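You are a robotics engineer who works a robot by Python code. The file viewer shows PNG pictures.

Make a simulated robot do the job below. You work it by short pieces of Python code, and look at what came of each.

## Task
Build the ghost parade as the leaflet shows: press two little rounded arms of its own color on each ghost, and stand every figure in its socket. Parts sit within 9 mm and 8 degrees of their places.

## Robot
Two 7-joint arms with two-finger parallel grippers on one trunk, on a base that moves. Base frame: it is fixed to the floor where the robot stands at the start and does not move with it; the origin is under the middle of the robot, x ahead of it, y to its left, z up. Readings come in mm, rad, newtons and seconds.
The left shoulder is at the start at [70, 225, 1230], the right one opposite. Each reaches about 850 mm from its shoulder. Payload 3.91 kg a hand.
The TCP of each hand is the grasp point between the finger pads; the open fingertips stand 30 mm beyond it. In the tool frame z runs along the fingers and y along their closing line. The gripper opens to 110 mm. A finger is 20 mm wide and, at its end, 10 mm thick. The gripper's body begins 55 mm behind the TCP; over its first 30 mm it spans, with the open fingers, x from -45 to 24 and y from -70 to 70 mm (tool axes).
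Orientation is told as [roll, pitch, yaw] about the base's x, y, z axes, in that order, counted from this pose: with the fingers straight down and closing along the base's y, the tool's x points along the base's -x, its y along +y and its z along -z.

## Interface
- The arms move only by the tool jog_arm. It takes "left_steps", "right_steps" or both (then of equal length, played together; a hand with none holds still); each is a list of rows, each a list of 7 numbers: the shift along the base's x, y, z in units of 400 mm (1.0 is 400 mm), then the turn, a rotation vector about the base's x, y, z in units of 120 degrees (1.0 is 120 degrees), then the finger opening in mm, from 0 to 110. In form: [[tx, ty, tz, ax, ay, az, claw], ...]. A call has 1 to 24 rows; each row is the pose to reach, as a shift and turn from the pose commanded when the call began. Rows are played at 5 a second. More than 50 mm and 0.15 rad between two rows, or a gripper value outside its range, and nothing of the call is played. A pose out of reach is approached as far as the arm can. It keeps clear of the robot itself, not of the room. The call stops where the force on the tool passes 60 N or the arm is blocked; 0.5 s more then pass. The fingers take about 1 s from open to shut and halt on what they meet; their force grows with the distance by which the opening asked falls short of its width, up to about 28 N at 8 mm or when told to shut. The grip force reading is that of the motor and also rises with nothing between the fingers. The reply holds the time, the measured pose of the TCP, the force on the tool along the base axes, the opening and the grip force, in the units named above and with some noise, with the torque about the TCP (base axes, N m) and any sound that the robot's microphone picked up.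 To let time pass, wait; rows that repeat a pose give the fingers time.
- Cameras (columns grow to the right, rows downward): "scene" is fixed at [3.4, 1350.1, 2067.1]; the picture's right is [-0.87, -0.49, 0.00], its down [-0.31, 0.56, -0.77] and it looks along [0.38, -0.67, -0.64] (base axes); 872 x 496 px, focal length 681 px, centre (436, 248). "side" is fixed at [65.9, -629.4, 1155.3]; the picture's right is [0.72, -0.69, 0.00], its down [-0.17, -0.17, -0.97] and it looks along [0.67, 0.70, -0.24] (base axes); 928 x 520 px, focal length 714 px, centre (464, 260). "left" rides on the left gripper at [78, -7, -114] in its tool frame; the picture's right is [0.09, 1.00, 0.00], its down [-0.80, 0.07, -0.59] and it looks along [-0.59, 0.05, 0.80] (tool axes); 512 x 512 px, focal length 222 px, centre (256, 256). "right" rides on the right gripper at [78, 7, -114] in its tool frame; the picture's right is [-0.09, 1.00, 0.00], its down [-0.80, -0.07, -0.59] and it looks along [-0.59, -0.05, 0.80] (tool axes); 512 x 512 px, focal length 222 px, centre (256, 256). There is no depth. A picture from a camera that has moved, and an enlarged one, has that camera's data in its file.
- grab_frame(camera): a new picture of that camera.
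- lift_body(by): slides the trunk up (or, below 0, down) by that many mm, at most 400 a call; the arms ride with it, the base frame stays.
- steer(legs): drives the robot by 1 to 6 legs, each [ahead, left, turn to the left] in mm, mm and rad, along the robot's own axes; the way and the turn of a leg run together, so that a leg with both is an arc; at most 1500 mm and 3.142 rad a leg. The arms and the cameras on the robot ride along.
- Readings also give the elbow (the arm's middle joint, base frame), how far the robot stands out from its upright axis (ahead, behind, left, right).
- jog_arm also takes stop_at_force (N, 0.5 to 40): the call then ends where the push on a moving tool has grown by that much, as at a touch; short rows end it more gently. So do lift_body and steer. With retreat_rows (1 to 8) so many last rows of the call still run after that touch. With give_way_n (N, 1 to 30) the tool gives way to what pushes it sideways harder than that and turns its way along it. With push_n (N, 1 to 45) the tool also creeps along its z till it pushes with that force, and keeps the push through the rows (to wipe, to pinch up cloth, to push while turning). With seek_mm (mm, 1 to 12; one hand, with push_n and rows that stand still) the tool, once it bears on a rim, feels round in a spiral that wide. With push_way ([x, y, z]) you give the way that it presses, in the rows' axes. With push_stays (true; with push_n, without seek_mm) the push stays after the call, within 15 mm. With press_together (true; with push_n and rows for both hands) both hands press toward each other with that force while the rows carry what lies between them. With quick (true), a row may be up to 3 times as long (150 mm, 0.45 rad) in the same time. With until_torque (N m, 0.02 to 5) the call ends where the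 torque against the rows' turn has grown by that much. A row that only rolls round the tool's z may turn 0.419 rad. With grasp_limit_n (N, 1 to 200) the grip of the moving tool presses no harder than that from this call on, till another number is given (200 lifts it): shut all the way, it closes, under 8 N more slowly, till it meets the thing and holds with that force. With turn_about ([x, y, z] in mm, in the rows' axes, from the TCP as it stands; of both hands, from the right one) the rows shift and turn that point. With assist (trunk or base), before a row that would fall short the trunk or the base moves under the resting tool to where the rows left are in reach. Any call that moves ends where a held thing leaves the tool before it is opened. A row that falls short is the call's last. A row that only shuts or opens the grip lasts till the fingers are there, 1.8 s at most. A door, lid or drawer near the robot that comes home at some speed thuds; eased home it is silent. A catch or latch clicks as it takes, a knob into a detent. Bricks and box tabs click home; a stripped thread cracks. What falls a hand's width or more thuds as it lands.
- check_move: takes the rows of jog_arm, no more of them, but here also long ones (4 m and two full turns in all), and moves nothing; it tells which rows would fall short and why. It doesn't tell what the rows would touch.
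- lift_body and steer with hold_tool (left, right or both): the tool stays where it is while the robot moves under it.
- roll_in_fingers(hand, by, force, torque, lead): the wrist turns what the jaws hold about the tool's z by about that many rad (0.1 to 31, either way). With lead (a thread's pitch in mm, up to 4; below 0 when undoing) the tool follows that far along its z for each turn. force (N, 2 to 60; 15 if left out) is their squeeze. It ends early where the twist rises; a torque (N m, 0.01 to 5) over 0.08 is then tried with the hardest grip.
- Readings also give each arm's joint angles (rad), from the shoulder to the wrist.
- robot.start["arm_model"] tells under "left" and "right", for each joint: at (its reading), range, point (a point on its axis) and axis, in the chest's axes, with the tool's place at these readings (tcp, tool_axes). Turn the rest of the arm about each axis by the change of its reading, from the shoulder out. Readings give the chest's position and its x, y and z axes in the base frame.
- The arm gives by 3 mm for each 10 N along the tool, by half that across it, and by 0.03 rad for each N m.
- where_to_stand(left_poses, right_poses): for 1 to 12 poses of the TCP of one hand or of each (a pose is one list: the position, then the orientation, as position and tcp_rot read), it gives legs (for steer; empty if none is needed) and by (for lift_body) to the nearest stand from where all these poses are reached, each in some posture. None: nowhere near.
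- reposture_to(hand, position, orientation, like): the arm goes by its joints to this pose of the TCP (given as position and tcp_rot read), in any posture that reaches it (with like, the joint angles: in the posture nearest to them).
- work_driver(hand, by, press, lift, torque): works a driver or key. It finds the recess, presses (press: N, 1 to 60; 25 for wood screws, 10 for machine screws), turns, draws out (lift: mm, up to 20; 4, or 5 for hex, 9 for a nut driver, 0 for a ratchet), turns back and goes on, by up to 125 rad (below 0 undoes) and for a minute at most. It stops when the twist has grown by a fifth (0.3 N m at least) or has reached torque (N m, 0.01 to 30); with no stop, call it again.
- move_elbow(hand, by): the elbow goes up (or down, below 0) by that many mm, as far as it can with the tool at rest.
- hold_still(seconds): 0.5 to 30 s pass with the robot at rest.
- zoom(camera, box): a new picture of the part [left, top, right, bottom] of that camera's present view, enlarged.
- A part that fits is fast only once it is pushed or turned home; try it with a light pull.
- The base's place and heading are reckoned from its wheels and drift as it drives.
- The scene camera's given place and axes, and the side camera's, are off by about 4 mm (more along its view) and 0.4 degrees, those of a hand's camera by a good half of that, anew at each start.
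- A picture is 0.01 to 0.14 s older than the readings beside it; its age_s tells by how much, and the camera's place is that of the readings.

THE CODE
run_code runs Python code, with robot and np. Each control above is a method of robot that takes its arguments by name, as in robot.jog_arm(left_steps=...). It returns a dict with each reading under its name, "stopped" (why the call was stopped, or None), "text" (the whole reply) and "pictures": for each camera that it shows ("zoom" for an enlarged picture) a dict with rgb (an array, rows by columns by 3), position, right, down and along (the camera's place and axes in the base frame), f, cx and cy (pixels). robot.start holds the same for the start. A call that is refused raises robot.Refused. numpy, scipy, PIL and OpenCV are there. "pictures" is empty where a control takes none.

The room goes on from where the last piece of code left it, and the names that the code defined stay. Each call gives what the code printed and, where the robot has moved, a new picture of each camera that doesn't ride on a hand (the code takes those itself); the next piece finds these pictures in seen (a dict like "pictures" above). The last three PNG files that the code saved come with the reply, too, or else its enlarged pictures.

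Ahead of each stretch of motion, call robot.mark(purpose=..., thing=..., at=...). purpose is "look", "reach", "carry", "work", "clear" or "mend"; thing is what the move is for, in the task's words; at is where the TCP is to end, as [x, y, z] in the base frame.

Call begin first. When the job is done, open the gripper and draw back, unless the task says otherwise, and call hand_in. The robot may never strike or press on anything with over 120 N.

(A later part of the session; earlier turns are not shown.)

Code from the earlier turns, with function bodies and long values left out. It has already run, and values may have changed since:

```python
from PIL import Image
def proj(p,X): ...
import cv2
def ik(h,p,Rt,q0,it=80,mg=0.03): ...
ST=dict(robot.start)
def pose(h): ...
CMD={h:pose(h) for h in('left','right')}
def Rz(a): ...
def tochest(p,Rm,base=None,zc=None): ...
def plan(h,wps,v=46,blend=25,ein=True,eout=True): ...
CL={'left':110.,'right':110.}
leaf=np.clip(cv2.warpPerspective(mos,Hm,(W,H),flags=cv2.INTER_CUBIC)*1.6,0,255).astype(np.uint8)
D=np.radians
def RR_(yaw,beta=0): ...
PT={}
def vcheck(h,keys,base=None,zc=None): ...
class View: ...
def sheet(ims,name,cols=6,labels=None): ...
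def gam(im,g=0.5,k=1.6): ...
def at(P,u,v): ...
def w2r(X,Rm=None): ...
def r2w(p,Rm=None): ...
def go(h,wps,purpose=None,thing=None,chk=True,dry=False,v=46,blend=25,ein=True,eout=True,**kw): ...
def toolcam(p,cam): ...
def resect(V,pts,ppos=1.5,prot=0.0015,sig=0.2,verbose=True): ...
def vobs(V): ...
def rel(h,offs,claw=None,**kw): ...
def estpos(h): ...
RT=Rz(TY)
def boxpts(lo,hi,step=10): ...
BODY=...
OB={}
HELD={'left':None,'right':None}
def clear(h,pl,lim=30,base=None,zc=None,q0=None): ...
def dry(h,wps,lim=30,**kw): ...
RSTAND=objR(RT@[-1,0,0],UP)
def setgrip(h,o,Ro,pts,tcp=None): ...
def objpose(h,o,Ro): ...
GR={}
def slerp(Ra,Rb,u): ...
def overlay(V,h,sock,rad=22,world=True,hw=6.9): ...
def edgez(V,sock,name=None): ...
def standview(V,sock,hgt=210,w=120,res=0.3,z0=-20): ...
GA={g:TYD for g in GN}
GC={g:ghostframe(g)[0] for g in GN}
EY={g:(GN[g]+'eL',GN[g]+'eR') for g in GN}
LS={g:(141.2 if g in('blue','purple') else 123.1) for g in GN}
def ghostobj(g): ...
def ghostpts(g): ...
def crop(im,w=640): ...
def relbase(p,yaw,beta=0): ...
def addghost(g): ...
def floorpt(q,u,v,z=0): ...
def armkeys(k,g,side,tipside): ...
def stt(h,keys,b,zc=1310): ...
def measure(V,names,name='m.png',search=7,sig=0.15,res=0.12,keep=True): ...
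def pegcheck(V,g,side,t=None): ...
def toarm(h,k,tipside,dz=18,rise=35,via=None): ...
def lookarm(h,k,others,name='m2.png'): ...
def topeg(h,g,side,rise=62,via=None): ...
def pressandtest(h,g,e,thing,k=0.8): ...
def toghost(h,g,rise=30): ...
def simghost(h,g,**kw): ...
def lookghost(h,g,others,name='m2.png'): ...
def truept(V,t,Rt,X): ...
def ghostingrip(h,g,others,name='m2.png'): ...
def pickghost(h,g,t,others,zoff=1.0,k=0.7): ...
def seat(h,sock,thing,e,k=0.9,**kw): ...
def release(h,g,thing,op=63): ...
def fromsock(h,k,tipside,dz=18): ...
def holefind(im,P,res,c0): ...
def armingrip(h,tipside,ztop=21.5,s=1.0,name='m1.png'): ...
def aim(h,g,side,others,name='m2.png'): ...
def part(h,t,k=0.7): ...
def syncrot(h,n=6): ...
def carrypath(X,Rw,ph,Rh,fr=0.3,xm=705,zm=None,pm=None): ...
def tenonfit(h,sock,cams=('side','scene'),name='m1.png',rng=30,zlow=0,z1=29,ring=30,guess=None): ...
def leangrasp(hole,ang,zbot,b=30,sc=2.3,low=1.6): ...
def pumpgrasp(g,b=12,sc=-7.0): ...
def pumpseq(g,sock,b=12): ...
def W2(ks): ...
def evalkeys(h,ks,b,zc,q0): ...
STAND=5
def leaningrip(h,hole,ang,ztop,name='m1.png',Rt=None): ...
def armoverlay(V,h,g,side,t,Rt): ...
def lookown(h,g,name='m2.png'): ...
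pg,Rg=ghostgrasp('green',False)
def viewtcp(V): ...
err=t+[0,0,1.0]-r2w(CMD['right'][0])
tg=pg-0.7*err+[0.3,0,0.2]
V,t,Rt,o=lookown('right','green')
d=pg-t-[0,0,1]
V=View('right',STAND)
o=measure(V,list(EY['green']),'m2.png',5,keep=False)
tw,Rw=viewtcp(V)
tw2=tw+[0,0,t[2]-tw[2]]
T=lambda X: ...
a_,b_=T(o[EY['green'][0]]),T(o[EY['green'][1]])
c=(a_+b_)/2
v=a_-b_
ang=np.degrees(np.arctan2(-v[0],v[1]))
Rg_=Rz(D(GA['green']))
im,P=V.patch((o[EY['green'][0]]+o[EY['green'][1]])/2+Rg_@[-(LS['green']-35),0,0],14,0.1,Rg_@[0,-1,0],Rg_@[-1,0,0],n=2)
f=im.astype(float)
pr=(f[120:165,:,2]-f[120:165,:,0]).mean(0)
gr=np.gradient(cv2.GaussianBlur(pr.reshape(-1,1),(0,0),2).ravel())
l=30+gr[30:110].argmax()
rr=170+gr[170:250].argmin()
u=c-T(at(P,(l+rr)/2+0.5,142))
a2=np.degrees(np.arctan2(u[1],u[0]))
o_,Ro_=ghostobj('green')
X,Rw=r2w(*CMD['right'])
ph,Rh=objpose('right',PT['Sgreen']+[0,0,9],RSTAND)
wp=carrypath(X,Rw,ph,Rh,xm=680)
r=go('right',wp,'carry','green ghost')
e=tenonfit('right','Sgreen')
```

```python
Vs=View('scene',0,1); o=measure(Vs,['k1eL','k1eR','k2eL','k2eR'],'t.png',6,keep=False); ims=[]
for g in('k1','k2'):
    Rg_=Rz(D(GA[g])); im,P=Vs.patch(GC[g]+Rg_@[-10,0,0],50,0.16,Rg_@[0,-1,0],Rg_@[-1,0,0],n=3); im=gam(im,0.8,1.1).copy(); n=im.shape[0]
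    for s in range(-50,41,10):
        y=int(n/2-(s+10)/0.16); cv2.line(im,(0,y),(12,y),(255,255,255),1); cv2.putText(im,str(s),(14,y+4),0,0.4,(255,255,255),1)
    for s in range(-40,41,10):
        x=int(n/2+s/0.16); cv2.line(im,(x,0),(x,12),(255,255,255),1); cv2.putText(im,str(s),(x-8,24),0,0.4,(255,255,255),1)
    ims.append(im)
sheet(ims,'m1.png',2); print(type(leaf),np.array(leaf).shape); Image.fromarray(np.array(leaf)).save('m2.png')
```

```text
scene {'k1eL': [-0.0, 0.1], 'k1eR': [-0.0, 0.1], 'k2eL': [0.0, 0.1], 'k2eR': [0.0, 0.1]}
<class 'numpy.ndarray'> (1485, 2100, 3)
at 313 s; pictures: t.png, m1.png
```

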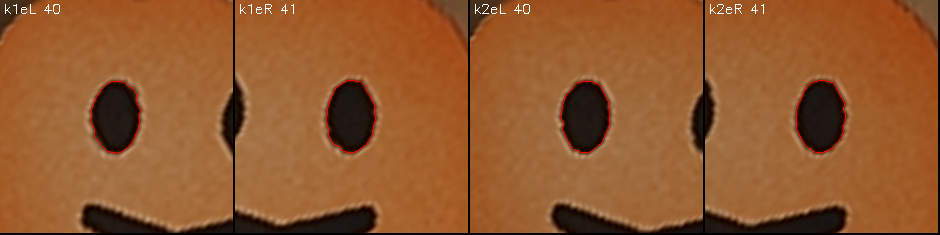

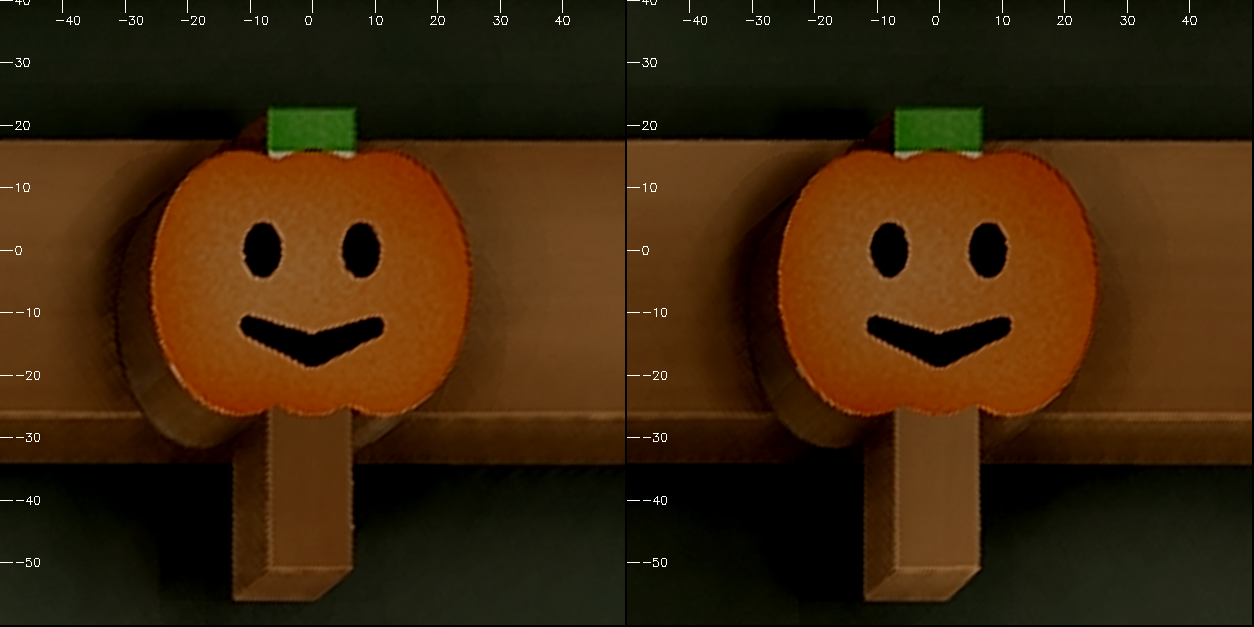

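```python
LS['k1']=LS['k2']=51.0
def pumpgrasp(g,b=12,sc=-9.0):
    Rg_=Rz(D(GA[g])); Rm=RR_(GA[g]+180,-b); tip=GC[g]+Rg_@[sc,0,-8+0.8+10*np.sin(D(b))]; return tip-30*Rm[:,2],Rm
PUMP=np.vstack([boxpts([-4,-7,0],[4,7,25],5),boxpts([-4,-25.5,25],[4,25.5,67],8),boxpts([-4,-7,67],[4,7,74],5)])
OB['lying']=(OB['lying'][0]*[1,1,0]+[0,0,808.9],np.array([24,215,6.]),RT); OB['lying'][0][:2]=(RT@[0,0,0])[:2]+np.array([680,357])
def pumpcarry(X,Rw,ph,Rh):
    return [(X+[-6,0,40],Rw,0,20),(np.array([720,X[1]-45,925.]),slerp(Rw,Rh,0.18),0,50),(np.array([705,ph[1]+(X[1]-ph[1])*0.25,935.]),slerp(Rw,Rh,0.6),0,50),(ph+[-16,0,20],Rh,0,14),(ph,Rh,0)]
def simpump(h,g,sock,b,w1,verbose=True):
    pg,Rg=pumpgrasp(g,b); o_,Ro_=ghostobj(g); g0,h0=GR.get(h),HELD[h]; HELD[h]=None; c0,cl0=CMD[h],CL[h]; CL[h]=63
    w1=w1+[(pg+[0,0,20],Rg,64),(pg,Rg,62)]
    pl=plan(h,[(*w2r(x[0],x[1]),*x[2:]) for x in w1]); clear(h,pl,45); q=ST[h+'_joint angles']
    for i,x in enumerate(pl):
        q,er=ik(h,*tochest(x[0],x[1]),q,mg=0.005)
        if verbose and (i%3==0 or i==len(pl)-1): print(r2w(x[0]).round(),q,round(er,3))
    setgrip(h,o_,Ro_,PUMP,(pg,Rg)); ph,Rh=objpose(h,PT[sock]+[0,0,9],RSTAND); w2=pumpcarry(pg,Rg,ph,Rh)+[(ph-[0,0,29],Rh,0)]
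    CMD[h]=w2r(pg,Rg); pl2=plan(h,[(*w2r(x[0],x[1]),*x[2:]) for x in w2]); clear(h,pl2,40,q0=q); a,Ra=GR[h]
    for i,x in enumerate(pl2):
        q,er=ik(h,*tochest(x[0],x[1]),q,mg=0.005)
        if verbose and (i%3==0 or i==len(pl2)-1): print(r2w(x[0]).round(),'tenon',r2w(x[0]+x[1]@a).round(),q,round(er,3))
    CMD[h],CL[h]=c0,cl0; HELD[h]=h0; GR[h]=g0
    print(vcheck(h,[('',*w2r(x[0],x[1])) for x in w1+w2+[(ph+[-55,0,-15],Rh)]]))
addghost('green')
X,Rw=r2w(*CMD['right'])
def topump(g,b):
    pg,Rg=pumpgrasp(g,b)
    return [(X-Rw[:,2]*62+[0,0,4],Rw,63,22),(np.array([670,-90,950.]),RR_(25,-30),63,70),(np.array([660,150,930.]),RR_(105,-4),63,80),(np.array([715,pg[1]-25,915.]),RR_(165,-b*0.6),64,50),(pg+[-8,0,48],Rg,64,22)]
for b in(12,9): print('== lean',b); simpump('right','k1','Spk2',b,topump('k1',b))
```

```text
== lean 12
  rows 31 clear: {'fing-pumpkins': (-7, 30), 'body-leaf': (-2, 28), 'fing-purplearms': (11, 0), 'fing-greenarms': (11, 0), 'fing-greenhead': (12, 0), 'fing-cab': (13, 30), 'wrist-leaf': (16, 29), 'fore-leaf': (21, 30), 'fing-purplebody': (22, 0), 'fing-greenbody': (31, 0), 'fing-purplehead': (36, 0), 'fing-batstick': (40, 0), 'body-braceL': (40, 30), 'body-braceL2': (43, 30), 'fing-bathead': (44, 0)} q_end [ 1.34  0.47 -1.76  0.85 -1.39  0.17 -0.89]
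[ 757. -225.  958.] [ 2.39  2.26 -2.36  1.09 -0.22  0.56  0.94] 0.0
[ 702. -179.  962.] [ 1.96  2.29 -2.14  1.4  -0.39  0.47  0.96] 0.0
[ 681. -121.  954.] [ 1.65  2.18 -1.95  1.56 -0.66  0.37  0.97] 0.0
[669. -55. 947.] [ 1.47  2.08 -1.8   1.7  -0.88  0.3   0.85] 0.0
[666.  13. 941.] [ 1.38  1.99 -1.71  1.84 -0.98  0.21  0.65] 0.0
[663.  81. 936.] [ 1.33  1.84 -1.64  1.96 -1.12  0.08  0.5 ] 0.0
[664. 149. 930.] [ 1.32  1.62 -1.59  2.03 -1.28 -0.03  0.39] 0.0
[681. 217. 924.] [ 1.33  1.37 -1.58  1.98 -1.35 -0.05  0.18] 0.0
[703. 284. 918.] [ 1.36  1.11 -1.6   1.85 -1.41 -0.04 -0.09] 0.0
[782. 337. 902.] [ 1.4   0.73 -1.66  1.34 -1.45  0.07 -0.59] 0.0
[829. 346. 847.] [ 1.34  0.47 -1.76  0.85 -1.39  0.17 -0.89] 0.0
  rows 16 clear: {'held-Spk2': (-7, 15), 'held-plate': (0, 15), 'body-leaf': (3, 0), 'fing-pumpkins': (15, 0), 'held-pumpkins': (15, 0), 'wrist-leaf': (17, 0), 'fing-Spk2': (17, 15), 'held-cab': (19, 15), 'held-yellowarms': (28, 14), 'held-purplearms': (33, 14), 'held-Spurple': (33, 15), 'fing-plate': (33, 15), 'held-Syellow': (34, 15), 'body-cab': (34, 15), 'fing-cab': (36, 0), 'fing-yellowarms': (36, 14), 'held-yellowbody': (36, 14), 'held-purplebody': (36, 14), 'fing-yellowbody': (37, 14), 'fing-purplebody': (37, 15), 'fore-leaf': (38, 0), 'held-yellowhead': (38, 14), 'fing-yellowstick': (38, 15), 'fing-purplestick': (38, 15), 'fing-Syellow': (38, 15), 'fing-Spurple': (38, 15), 'fing-purplearms': (40, 13), 'held-yellowstick': (40, 15), 'held-purplestick': (40, 15)} q_end [ 0.89  1.36 -2.56  1.25  1.34 -0.43 -1.26]
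[825. 346. 870.] tenon [777. 349. 842.] [ 1.38  0.52 -1.73  0.93 -1.43  0.16 -0.85] 0.0
[725. 285. 923.] tenon [688. 286. 882.] [ 1.4   1.13 -1.64  1.94 -1.34 -0.24 -0.48] 0.0
[711. 148. 931.] tenon [691. 149. 879.] [ 1.31  1.74 -1.72  2.19 -0.84 -0.47 -0.98] 0.0
[708.  20. 932.] tenon [707.  20. 876.] [ 1.23  2.07 -2.01  2.08  0.   -0.27 -1.57] 0.001
[719. -51. 921.] tenon [741. -52. 870.] [ 1.4   1.9  -2.54  1.72  0.8  -0.06 -1.64] 0.0
[738. -71. 869.] tenon [766. -72. 821.] [ 0.89  1.36 -2.56  1.25  1.34 -0.43 -1.26] 0.0
every row is in reach
== lean 9
  rows 31 clear: {'fing-pumpkins': (-7, 30), 'body-leaf': (2, 28), 'fing-purplearms': (11, 0), 'fing-greenarms': (11, 0), 'fing-greenhead': (12, 0), 'fing-cab': (13, 30), 'fing-purplebody': (22, 0), 'wrist-leaf': (27, 29), 'fing-greenbody': (31, 0), 'fore-leaf': (32, 30), 'fing-purplehead': (36, 0), 'fing-batstick': (40, 0), 'body-braceL2': (43, 30), 'body-braceL': (43, 30), 'fing-bathead': (44, 0)} q_end [ 1.34  0.53 -1.73  0.96 -1.35  0.1  -0.83]
[ 757. -225.  958.] [ 2.39  2.26 -2.36  1.09 -0.22  0.56  0.94] 0.0
[ 702. -179.  962.] [ 1.96  2.29 -2.14  1.39 -0.39  0.47  0.96] 0.0
[ 681. -122.  954.] [ 1.65  2.18 -1.95  1.56 -0.66  0.37  0.97] 0.0
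[669. -55. 947.] [ 1.47  2.08 -1.8   1.7  -0.88  0.3   0.85] 0.0
[666.  13. 941.] [ 1.38  1.99 -1.71  1.84 -0.98  0.21  0.65] 0.0
[663.  80. 936.] [ 1.33  1.84 -1.64  1.96 -1.12  0.09  0.5 ] 0.0
[663. 148. 930.] [ 1.32  1.62 -1.59  2.03 -1.28 -0.03  0.39] 0.0
[681. 216. 924.] [ 1.33  1.37 -1.58  1.99 -1.35 -0.06  0.19] 0.0
[703. 283. 918.] [ 1.35  1.12 -1.6   1.88 -1.4  -0.07 -0.07] 0.0
[781. 337. 902.] [ 1.4   0.76 -1.65  1.4  -1.43  0.03 -0.55] 0.0
[827. 346. 847.] [ 1.34  0.53 -1.73  0.96 -1.35  0.1  -0.83] 0.0
  rows 16 clear: {'held-Spk2': (-7, 15), 'held-plate': (0, 15), 'body-leaf': (7, 0), 'fing-pumpkins': (15, 0), 'held-pumpkins': (15, 0), 'fing-Spk2': (16, 15), 'held-cab': (19, 15), 'wrist-leaf': (28, 0), 'held-yellowarms': (28, 14), 'body-cab': (29, 15), 'fing-plate': (32, 15), 'held-purplearms': (33, 14), 'held-Spurple': (33, 15), 'held-Syellow': (34, 15), 'fing-cab': (36, 0), 'fing-yellowarms': (36, 14), 'held-yellowbody': (36, 14), 'held-purplebody': (36, 14), 'fing-yellowbody': (37, 14), 'fing-purplebody': (37, 15), 'fing-Syellow': (37, 15), 'fing-Spurple': (37, 15), 'held-yellowhead': (38, 14), 'fing-yellowstick': (38, 15), 'fing-purplestick': (38, 15), 'fing-purplearms': (39, 13), 'held-yellowstick': (40, 15), 'held-purplestick': (40, 15)} q_end [ 0.81  1.29 -2.56  1.17  1.42 -0.51 -1.24]
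[824. 346. 870.] tenon [777. 349. 842.] [ 1.38  0.57 -1.71  1.04 -1.39  0.09 -0.8 ] 0.0
[725. 284. 924.] tenon [689. 285. 882.] [ 1.39  1.15 -1.65  1.99 -1.31 -0.3  -0.46] 0.0
[711. 148. 931.] tenon [692. 149. 880.] [ 1.29  1.77 -1.75  2.21 -0.74 -0.51 -1.03] 0.0
[708.  20. 932.] tenon [708.  20. 878.] [ 1.2   2.06 -2.05  2.08  0.12 -0.27 -1.61] 0.001
[719. -51. 920.] tenon [741. -52. 870.] [ 1.27  1.78 -2.56  1.66  1.   -0.13 -1.56] 0.0
[738. -71. 868.] tenon [766. -72. 821.] [ 0.81  1.29 -2.56  1.17  1.42 -0.51 -1.24] 0.0
every row is in reach
at 313 s; pictures: scene, side
```

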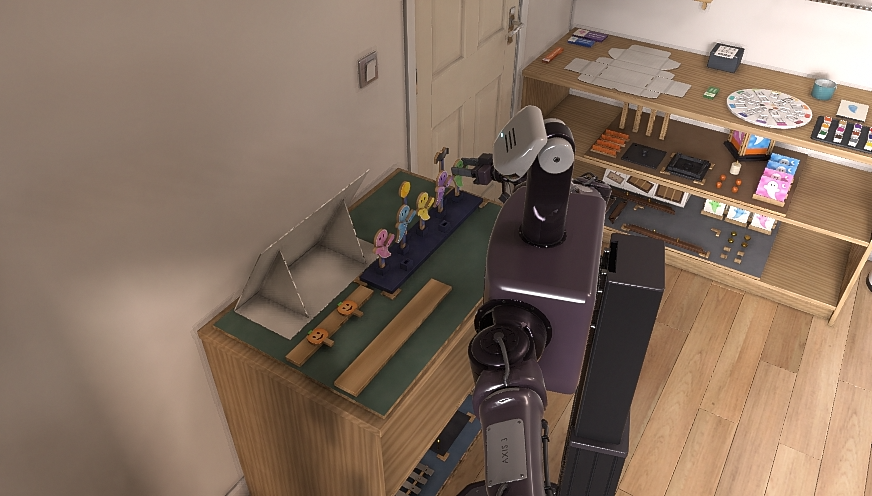

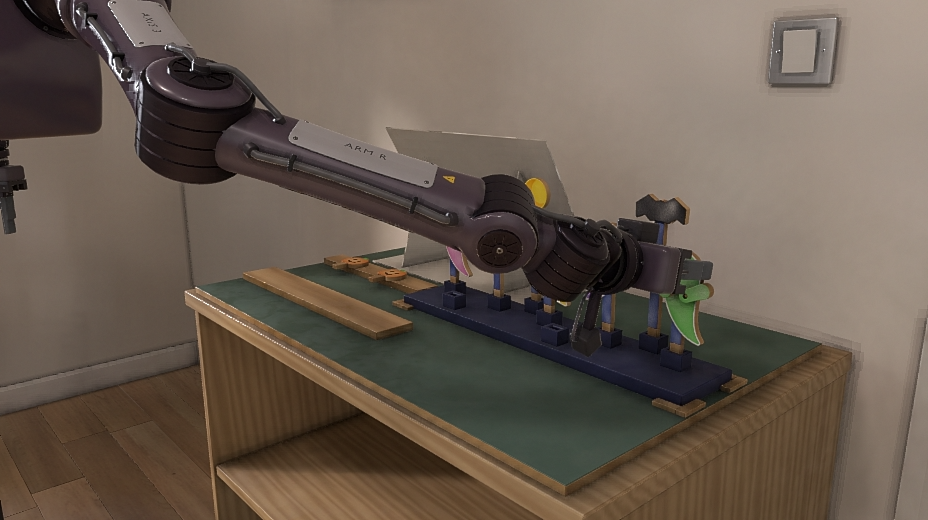

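```python
print(BODY.min(0),BODY.max(0)); cam_=BODY[BODY[:,0]>50]; print(cam_.min(0),cam_.max(0))
def boxcorners(o):
    c,hf,Rm=o; return np.array([c+Rm@(hf*[a,b,d]) for a in(-1,1) for b in(-1,1) for d in(-1,1)])
def drawmodel(cam,h,centre,rad,boxes=('leaf','braceL','braceL2')):
    Vc=View(cam,0,1); tl=Vc.tile(np.array(centre,float),rad,2); q=Vc.tcal(tl); im=gam(tl['rgb'],0.6,1.3).copy(); X,Rw=r2w(estpos(h),pose(h)[1])
    for uv in proj(q,BODY@Rw.T+X): cv2.circle(im,(int(uv[0]),int(uv[1])),0,(0,255,0),-1)
    for n in boxes:
        C=proj(q,boxcorners(OB[n]))
        for i in range(8):
            for j in(1,2,4):
                if i^j>i: cv2.line(im,tuple(int(v) for v in C[i]),tuple(int(v) for v in C[i^j]),(255,0,0),1)
    return im
sheet([drawmodel('side','right',[680,-220,940],75,()),drawmodel('scene','right',[960,380,950],150),drawmodel('side','right',[960,380,950],130)],'m1.png',2)
```

```text
[ -46.  -58. -152.] [112.  58. -55.]
[  55.5  -24.  -152. ] [ 112.   24. -106.]
at 313 s; pictures: m1.png
```

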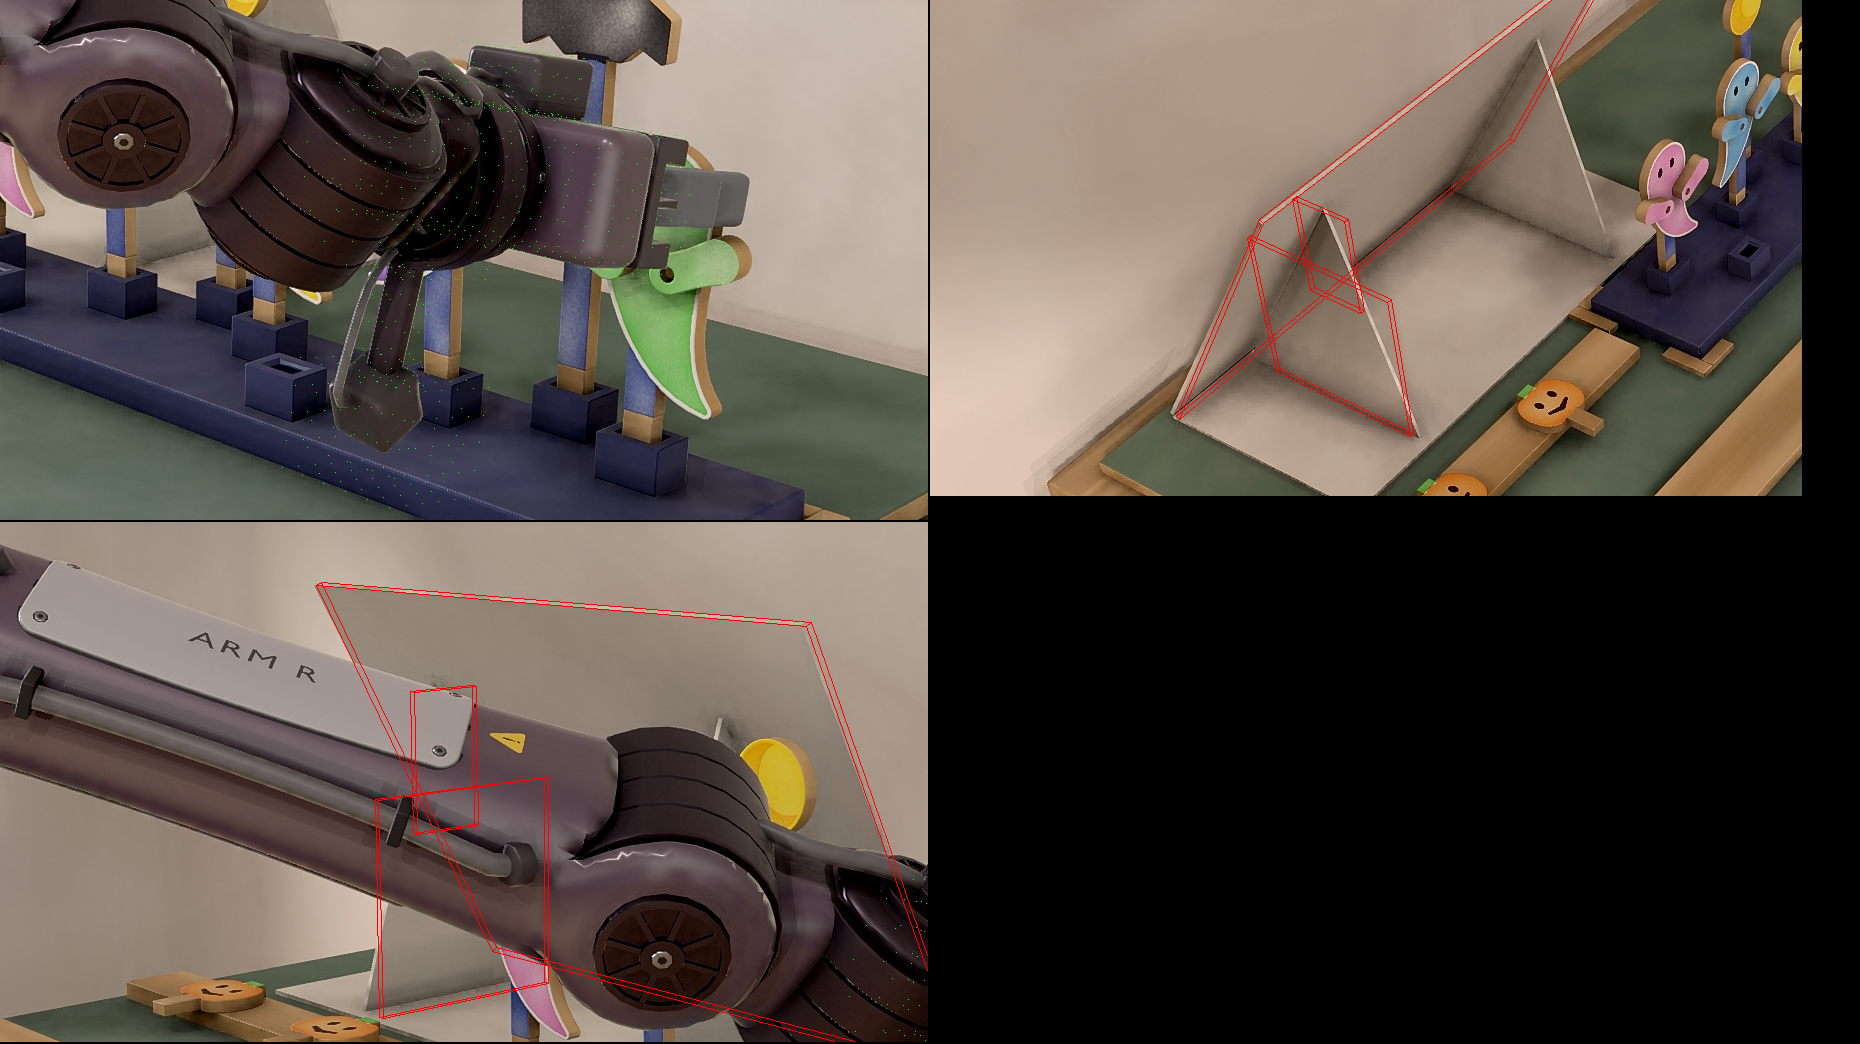

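```python
def pumpcarry(X,Rw,ph,Rh):
    return [(X+[-2,0,17],Rw,0,10),(X+[-60,-4,38],Rw,0,30),(np.array([715,X[1]-70,925.]),slerp(Rw,Rh,0.2),0,50),(np.array([705,ph[1]+(X[1]-ph[1])*0.25,935.]),slerp(Rw,Rh,0.6),0,50),(ph+[-16,0,20],Rh,0,14),(ph,Rh,0)]
def topump(g,b):
    pg,Rg=pumpgrasp(g,b)
    return [(X-Rw[:,2]*62+[0,0,4],Rw,63,22),(np.array([670,-90,950.]),RR_(25,-30),63,70),(np.array([660,150,930.]),RR_(105,-4),63,80),(np.array([705,pg[1]-25,900.]),RR_(163,-b*0.6),64,50),(pg+[-45,2,26],Rg,64,22)]
simpump('right','k1','Spk2',10,topump('k1',10),False)
```

```text
rows 31 clear: {'fing-pumpkins': (-7, 30), 'body-leaf': (8, 29), 'fing-purplearms': (11, 0), 'fing-greenarms': (11, 0), 'fing-greenhead': (12, 0), 'fing-cab': (13, 30), 'fing-purplebody': (22, 0), 'wrist-leaf': (24, 29), 'fore-leaf': (29, 30), 'fing-greenbody': (31, 0), 'fing-purplehead': (36, 0), 'fing-batstick': (39, 0), 'body-pinkhead': (43, 24), 'body-braceL2': (43, 30), 'body-braceL': (43, 30), 'fing-bathead': (44, 0)} q_end [ 1.35  0.51 -1.75  0.93 -1.36  0.13 -0.84]
  rows 16 clear: {'held-Spk2': (-7, 15), 'held-plate': (0, 15), 'held-pumpkins': (11, 0), 'fing-pumpkins': (12, 0), 'body-leaf': (13, 0), 'fing-Spk2': (16, 15), 'held-cab': (19, 15), 'held-yellowarms': (28, 14), 'wrist-leaf': (31, 0), 'body-cab': (31, 15), 'fing-plate': (32, 15), 'fing-cab': (33, 0), 'held-purplearms': (33, 14), 'held-Spurple': (33, 15), 'held-Syellow': (34, 15), 'fing-yellowarms': (36, 14), 'held-yellowbody': (36, 14), 'held-purplebody': (36, 14), 'fing-yellowbody': (37, 14), 'fing-purplebody': (37, 15), 'fing-Spurple': (37, 15), 'held-yellowhead': (38, 14), 'fing-yellowstick': (38, 15), 'fing-purplestick': (38, 15), 'fing-Syellow': (38, 15), 'fing-purplearms': (40, 13), 'held-yellowstick': (40, 15), 'held-purplestick':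 (40, 15)} q_end [ 0.84  1.31 -2.56  1.2   1.39 -0.48 -1.25]
every row is in reach
at 313 s; pictures: scene, side
```

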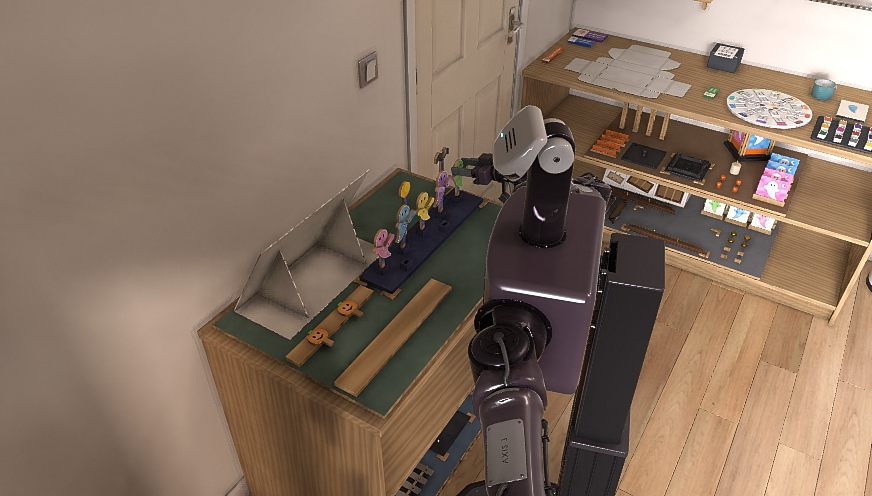

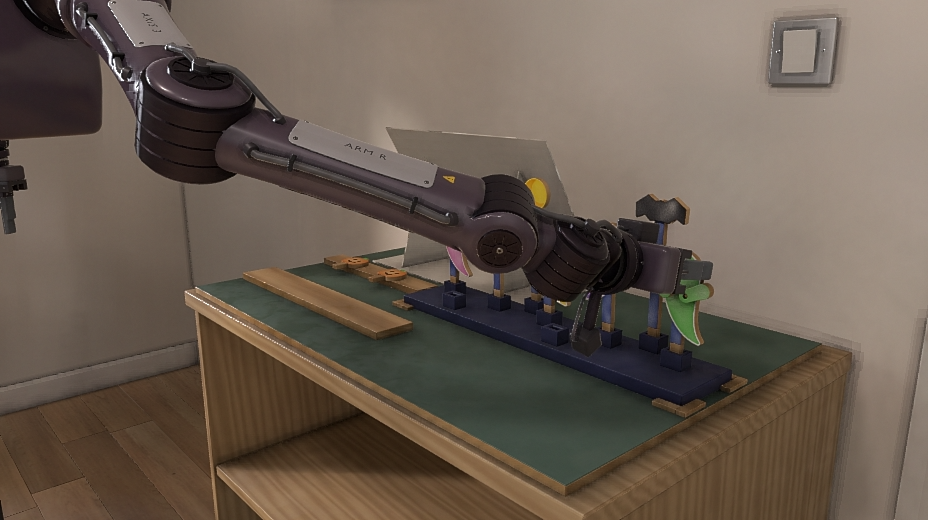

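```python
release('right',None,'green ghost')
pg,Rg=pumpgrasp('k1',10)
wp=topump('k1',10)+[(pg+[-10,0,19],Rg,64)]
r=go('right',wp,'reach','pumpkin')
V,t,Rt,o=lookown('right','k1'); print('target',pg+[-10,0,19])
sheet([drawmodel('side','right',[900,350,960],130,('leaf',)),drawmodel('scene','right',[900,350,960],150,('leaf',))],'m1.png',2)
Vd=View('side',0,1); print(edgez(Vd,'Sgreen')); sheet([standview(Vd,'Sgreen',180),V.p['rgb']],'m3.png',2)
```

```text
t=321.9 stopped=
 right: p=[825.3, 340.3, 864.8] rot=[0.004, -0.177, 3.093] F=[-0.5, -0.1, 0.2] M=[0.0, 0.01, 0.0] open=63.4 grip=0.1 cmd=[825.59 342.76 865.99]
   q=[1.478, 0.588, -1.934, 1.143, -1.272, 0.23, -0.7] elbow=[656.7, 172.3, 1239.4]
right {'k1eL': [0.6, 0.3], 'k1eR': [0.7, 0.4]}
resect d [0.41 0.47 0.15] [-0.01  0.01  0.  ] rms 0.06 tcp [815.28 345.71 864.33] cmd [817.63 346.43 865.99] read [817.36 343.96 864.8 ] rot vs cmd [-0.14  0.14  0.02]
target [817.63 346.43 865.99]
9.65
at 322 s; pictures: scene, side, m2.png, m1.png, m3.png
```

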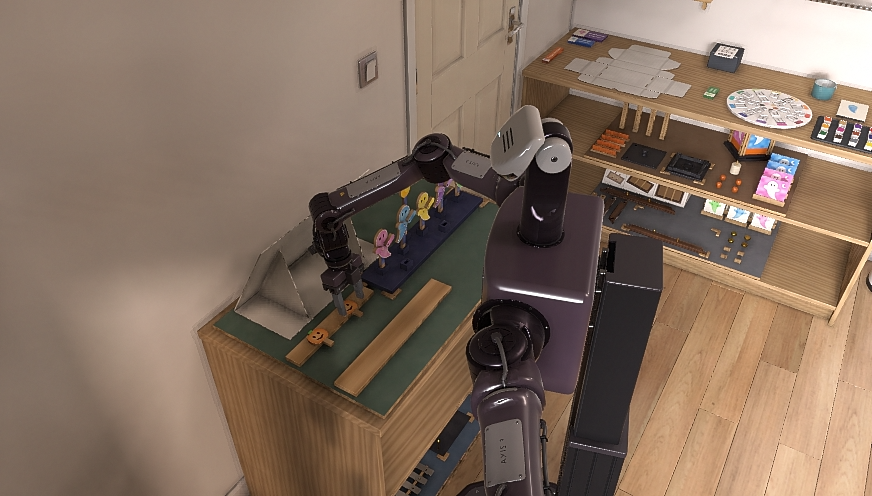

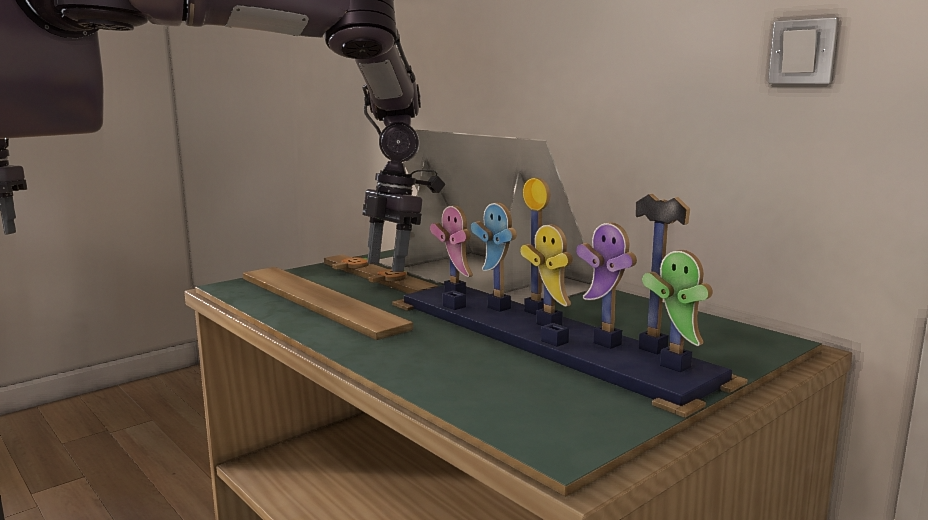

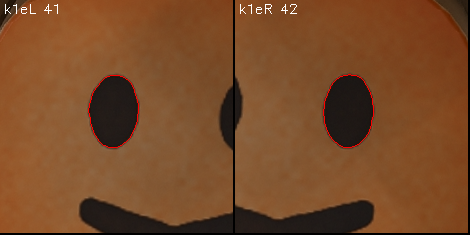

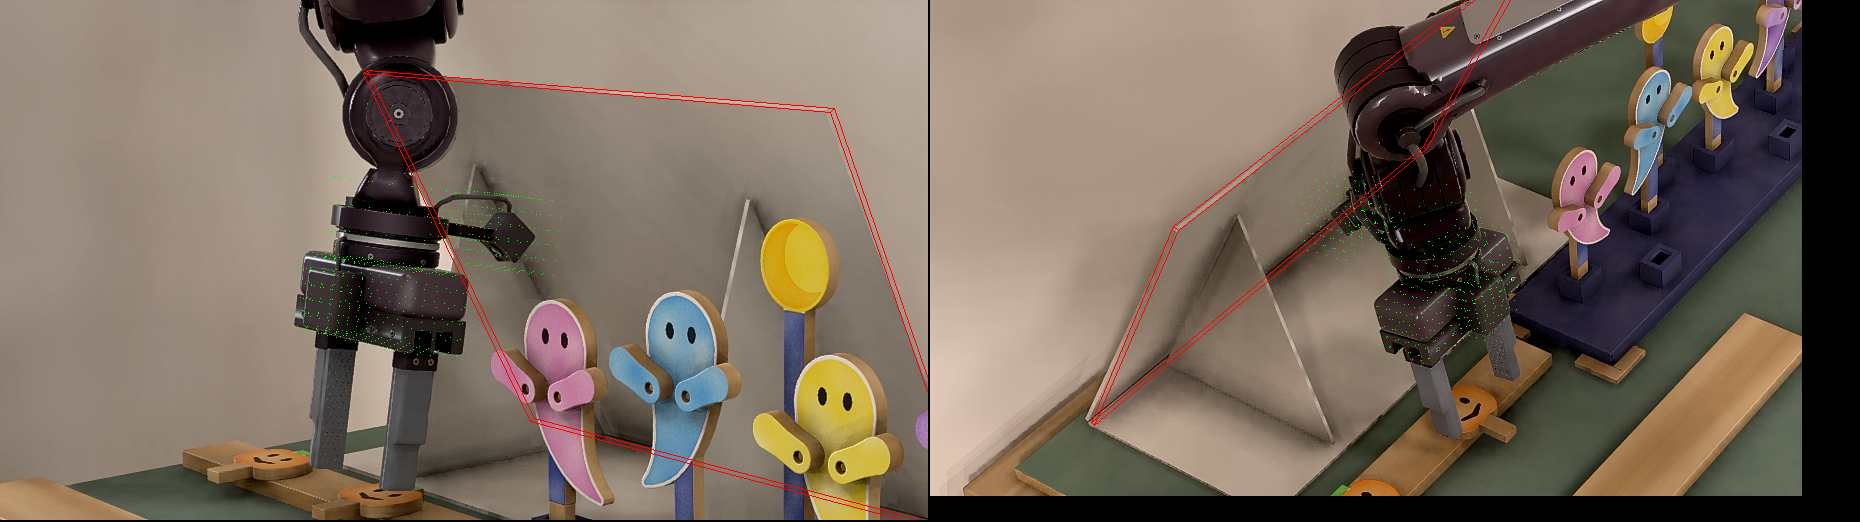

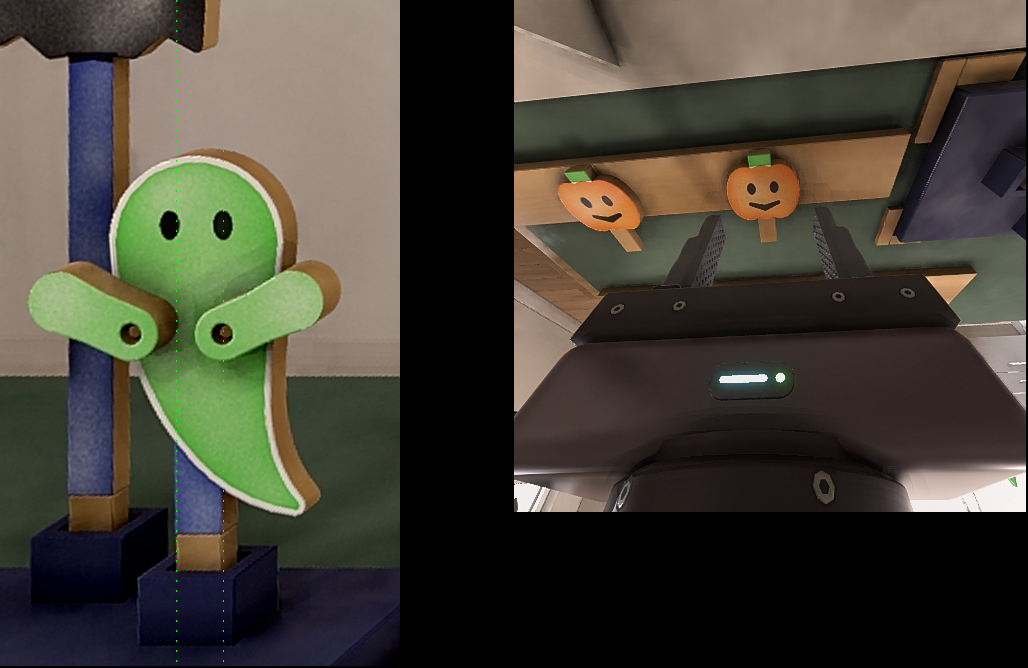

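```python
def lookpump(h,g,others):
    V=View(h,STAND); o=measure(V,list(EY[g])+others,'m2.png',5,0.1); t,Rt=resect(V,vobs(V),ppos=1.2); return V,t,Rt
def pickpump(h,g,others,b=10):
    V,t,Rt=lookpump(h,g,others); pg,Rg=pumpgrasp(g,b); err=t+[0,0,1.0]-r2w(CMD[h][0]); tg=pg-0.75*err; print('err',err)
    r=go(h,[(tg+[-2,0,9],Rg,64,3),(tg,Rg,62)],'reach','pumpkin',v=9,stop_at_force=5)
    V,t,Rt=lookpump(h,g,others); d=pg-t-[0,0,1]; print('left to go',d)
    if r['stopped'] or np.abs(d).max()>3: return None
    rel(h,[[0,d[1]*0.8,min(0,d[2]+0.3)*0.7]],0)
    V=View(h,STAND); o=measure(V,list(EY[g])+others,'m2.png',5,keep=False)
    for k in others:
        if k in o: V.obs(k,o[k],0.12)
    if vobs(V): tw,Rw=resect(V,vobs(V),ppos=1.0)
    else: tw,Rw=viewtcp(V); tw=tw+[0,0,t[2]+min(0,d[2]+0.3)*0.7-tw[2]]
    T=lambda X:truept(V,tw,Rw,X); a_,b_=T(o[EY[g][0]]),T(o[EY[g][1]]); c=(a_+b_)/2; v=a_-b_; ang=np.degrees(np.arctan2(-v[0],v[1]))
    Rg_=Rz(D(GA[g])); im,P=V.patch((o[EY[g][0]]+o[EY[g][1]])/2+Rg_@[-42,0,0],14,0.1,Rg_@[0,-1,0],Rg_@[-1,0,0],n=2); f=im.astype(float); pr=(f[120:185,:,0]-f[120:185,:,1]).mean(0)
    gr=np.gradient(cv2.GaussianBlur(pr.reshape(-1,1),(0,0),2).ravel()); l=30+gr[30:110].argmax(); rr=170+gr[170:250].argmin(); u=c-T(at(P,(l+rr)/2+0.5,152)); a2=np.degrees(np.arctan2(u[1],u[0]))
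    for x in(l,rr): cv2.line(im,(int(x),100),(int(x),180),(255,0,0),1)
    print('moved',c-GC[g],'eyes angle',ang,'tenon angle',a2,'width',(rr-l)/10)
    GC[g]=c; GA[g]=(a2+ang)/2 if abs(a2-ang)<1.2 else ang; o_,Ro_=ghostobj(g); setgrip(h,o_,Ro_,PUMP,(tw,Rw)); print(GR[h]); sheet([im,V.p['rgb']],'m1.png',2); return V
V=pickpump('right','k1',['k2eL','k2eR'])
if V is not None:
    X,Rw=r2w(*CMD['right']); ph,Rh=objpose('right',PT['Spk2']+[0,0,9],RSTAND); wp=pumpcarry(X,Rw,ph,Rh); dry('right',wp+[(ph-[0,0,30],Rh,0)],30)
```

```text
right {'k1eL': [0.6, 0.3], 'k1eR': [0.7, 0.4], 'k2eL': [0.8, 0.2], 'k2eR': [0.8, 0.2]}
resect d [0.41 0.45 0.3 ] [-0.01  0.02 -0.03] rms 0.14 tcp [815.19 345.7  864.22] cmd [817.63 346.43 865.99] read [817.36 343.96 864.8 ] rot vs cmd [-0.12  0.14  0.05]
err [-2.44 -0.73 -0.78]
t=323.5 stopped=
 right: p=[837.4, 341.6, 845.8] rot=[0.004, -0.177, 3.093] F=[0.1, -0.5, 0.5] M=[0.01, 0.0, 0.02] open=63.4 grip=0.0 cmd=[837.42 343.24 847.58]
   q=[1.442, 0.522, -1.955, 1.014, -1.246, 0.262, -0.752] elbow=[660.5, 193.0, 1227.9]
right {'k1eL': [2.5, -0.5], 'k1eR': [2.5, -0.5], 'k2eL': [2.4, -0.8], 'k2eR': [2.5, -0.8]}
resect d [-0.19  1.76  1.39] [-0.02  0.    0.02] rms 0.16 tcp [828.37 346.06 845.72] cmd [829.47 346.97 847.58] read [829.45 345.33 845.8 ] rot vs cmd [-0.11  0.21  0.08]
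left to go [-0.73  0.37  0.28]
t=324.7 stopped=
 right: p=[837.4, 342.1, 845.6] rot=[0.003, -0.172, 3.093] F=[-0.5, -0.3, 0.5] M=[0.0, 0.01, -0.04] open=49.6 grip=27.3 cmd=[837.42 343.54 847.58]
   q=[1.44, 0.525, -1.953, 1.019, -1.243, 0.257, -0.747] elbow=[661.1, 194.6, 1227.9]
right {'k1eL': [0.9, -0.0], 'k1eR': [1.1, -0.1], 'k2eL': [0.4, 0.7], 'k2eR': [0.5, 0.6]}
resect d [0.44 0.2  0.47] [-0.    0.02  0.  ] rms 0.19 tcp [828.94 345.92 846.08] cmd [829.47 347.27 847.58] read [829.45 345.83 845.6 ] rot vs cmd [-0.19  0.01  0.16]
moved [ 0.57 -0.52  0.  ] eyes angle -2.39330533539244 tenon angle -2.362727337989428 width 14.0
(array([-42.5 ,  -0.01,  35.08]), array([[-0.17,  0.  ,  0.98],
       [ 0.  ,  1.  , -0.  ],
       [-0.98,  0.  , -0.17]]))
17 every row is in reach
  rows 17 clear: {'held-Spk2': (-8, 15), 'held-plate': (-1, 16), 'body-leaf': (10, 0), 'fing-pumpkins': (12, 0), 'held-pumpkins': (12, 0), 'fing-Spk2': (16, 16), 'held-cab': (18, 16), 'wrist-leaf': (28, 0), 'held-yellowarms': (28, 15)} q_end [ 2.41  2.56 -2.56  1.43 -0.05  0.4  -2.36]
at 325 s; pictures: scene, side, m2.png, m1.png
```

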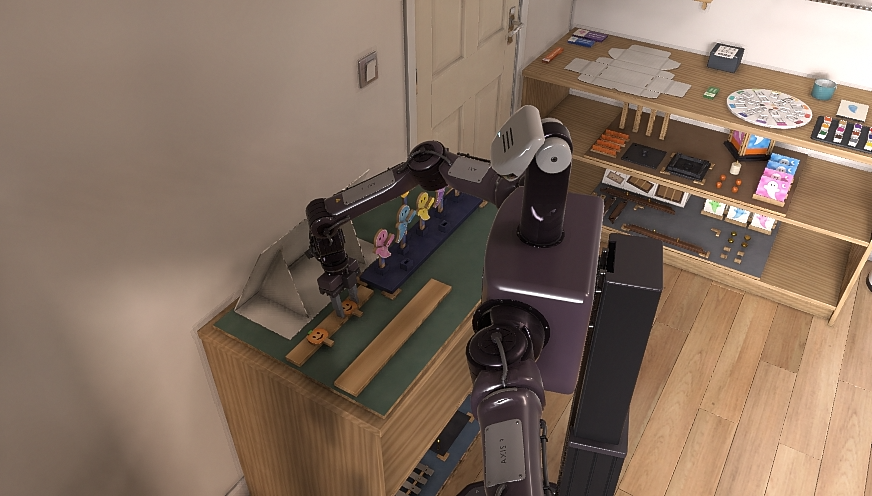

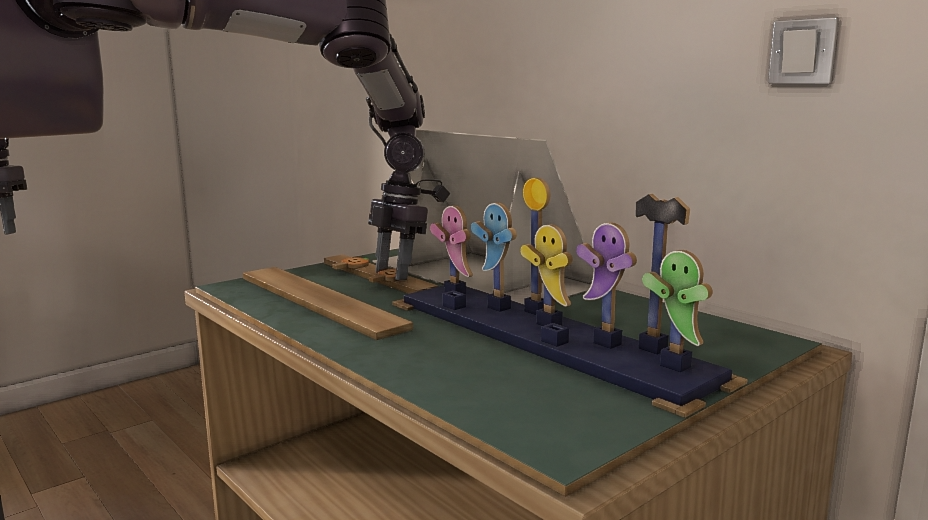

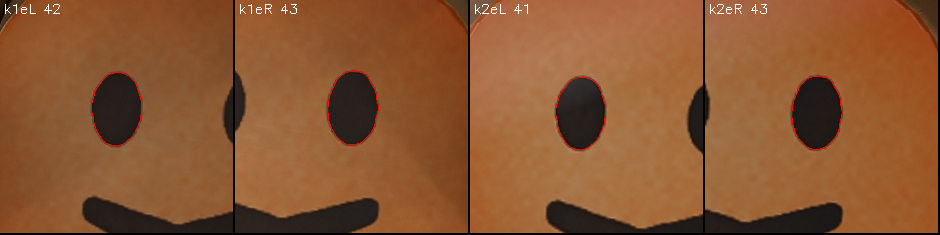

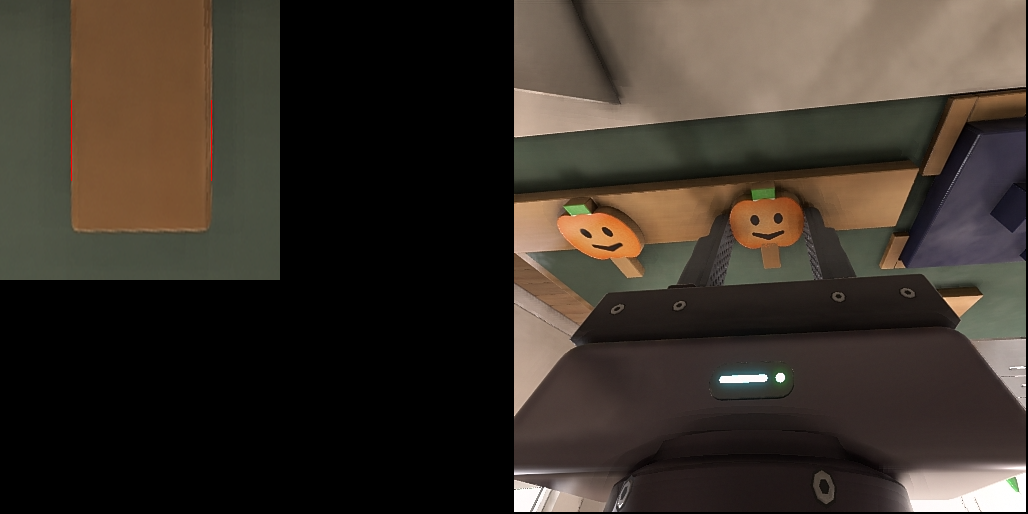

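```python
r=go('right',wp,'carry','pumpkin')
e=tenonfit('right','Spk2',z1=22,ring=None,rng=26)
V=View('right',STAND); i1,t1=overlay(V,'right','Spk2',26); sheet([i1,V.p['rgb']],'m2.png',2)
```

```text
t=328.4 stopped=
 right: p=[745.1, -78.5, 897.9] rot=[0.026, 1.393, 3.111] F=[-0.4, -0.6, -0.1] M=[0.01, -0.01, -0.01] open=49.6 grip=28.1 cmd=[744.69 -74.26 897.95]
   q=[2.323, 2.552, -2.56, 1.541, 0.051, 0.339, -2.297] elbow=[254.8, 44.6, 1089.8]
side tenon [-4.75 -1.  ] socket [-0.5  -0.75]
scene tenon [0.   0.25] socket [0.5  0.25]
shift [-0.37  0.8   0.03] res px [ 0.3 -0.4  0.4  1. ] tenon end - socket [-0.58 -2.38  8.35]
at 328 s; pictures: scene, side, m1.png, m2.png
```

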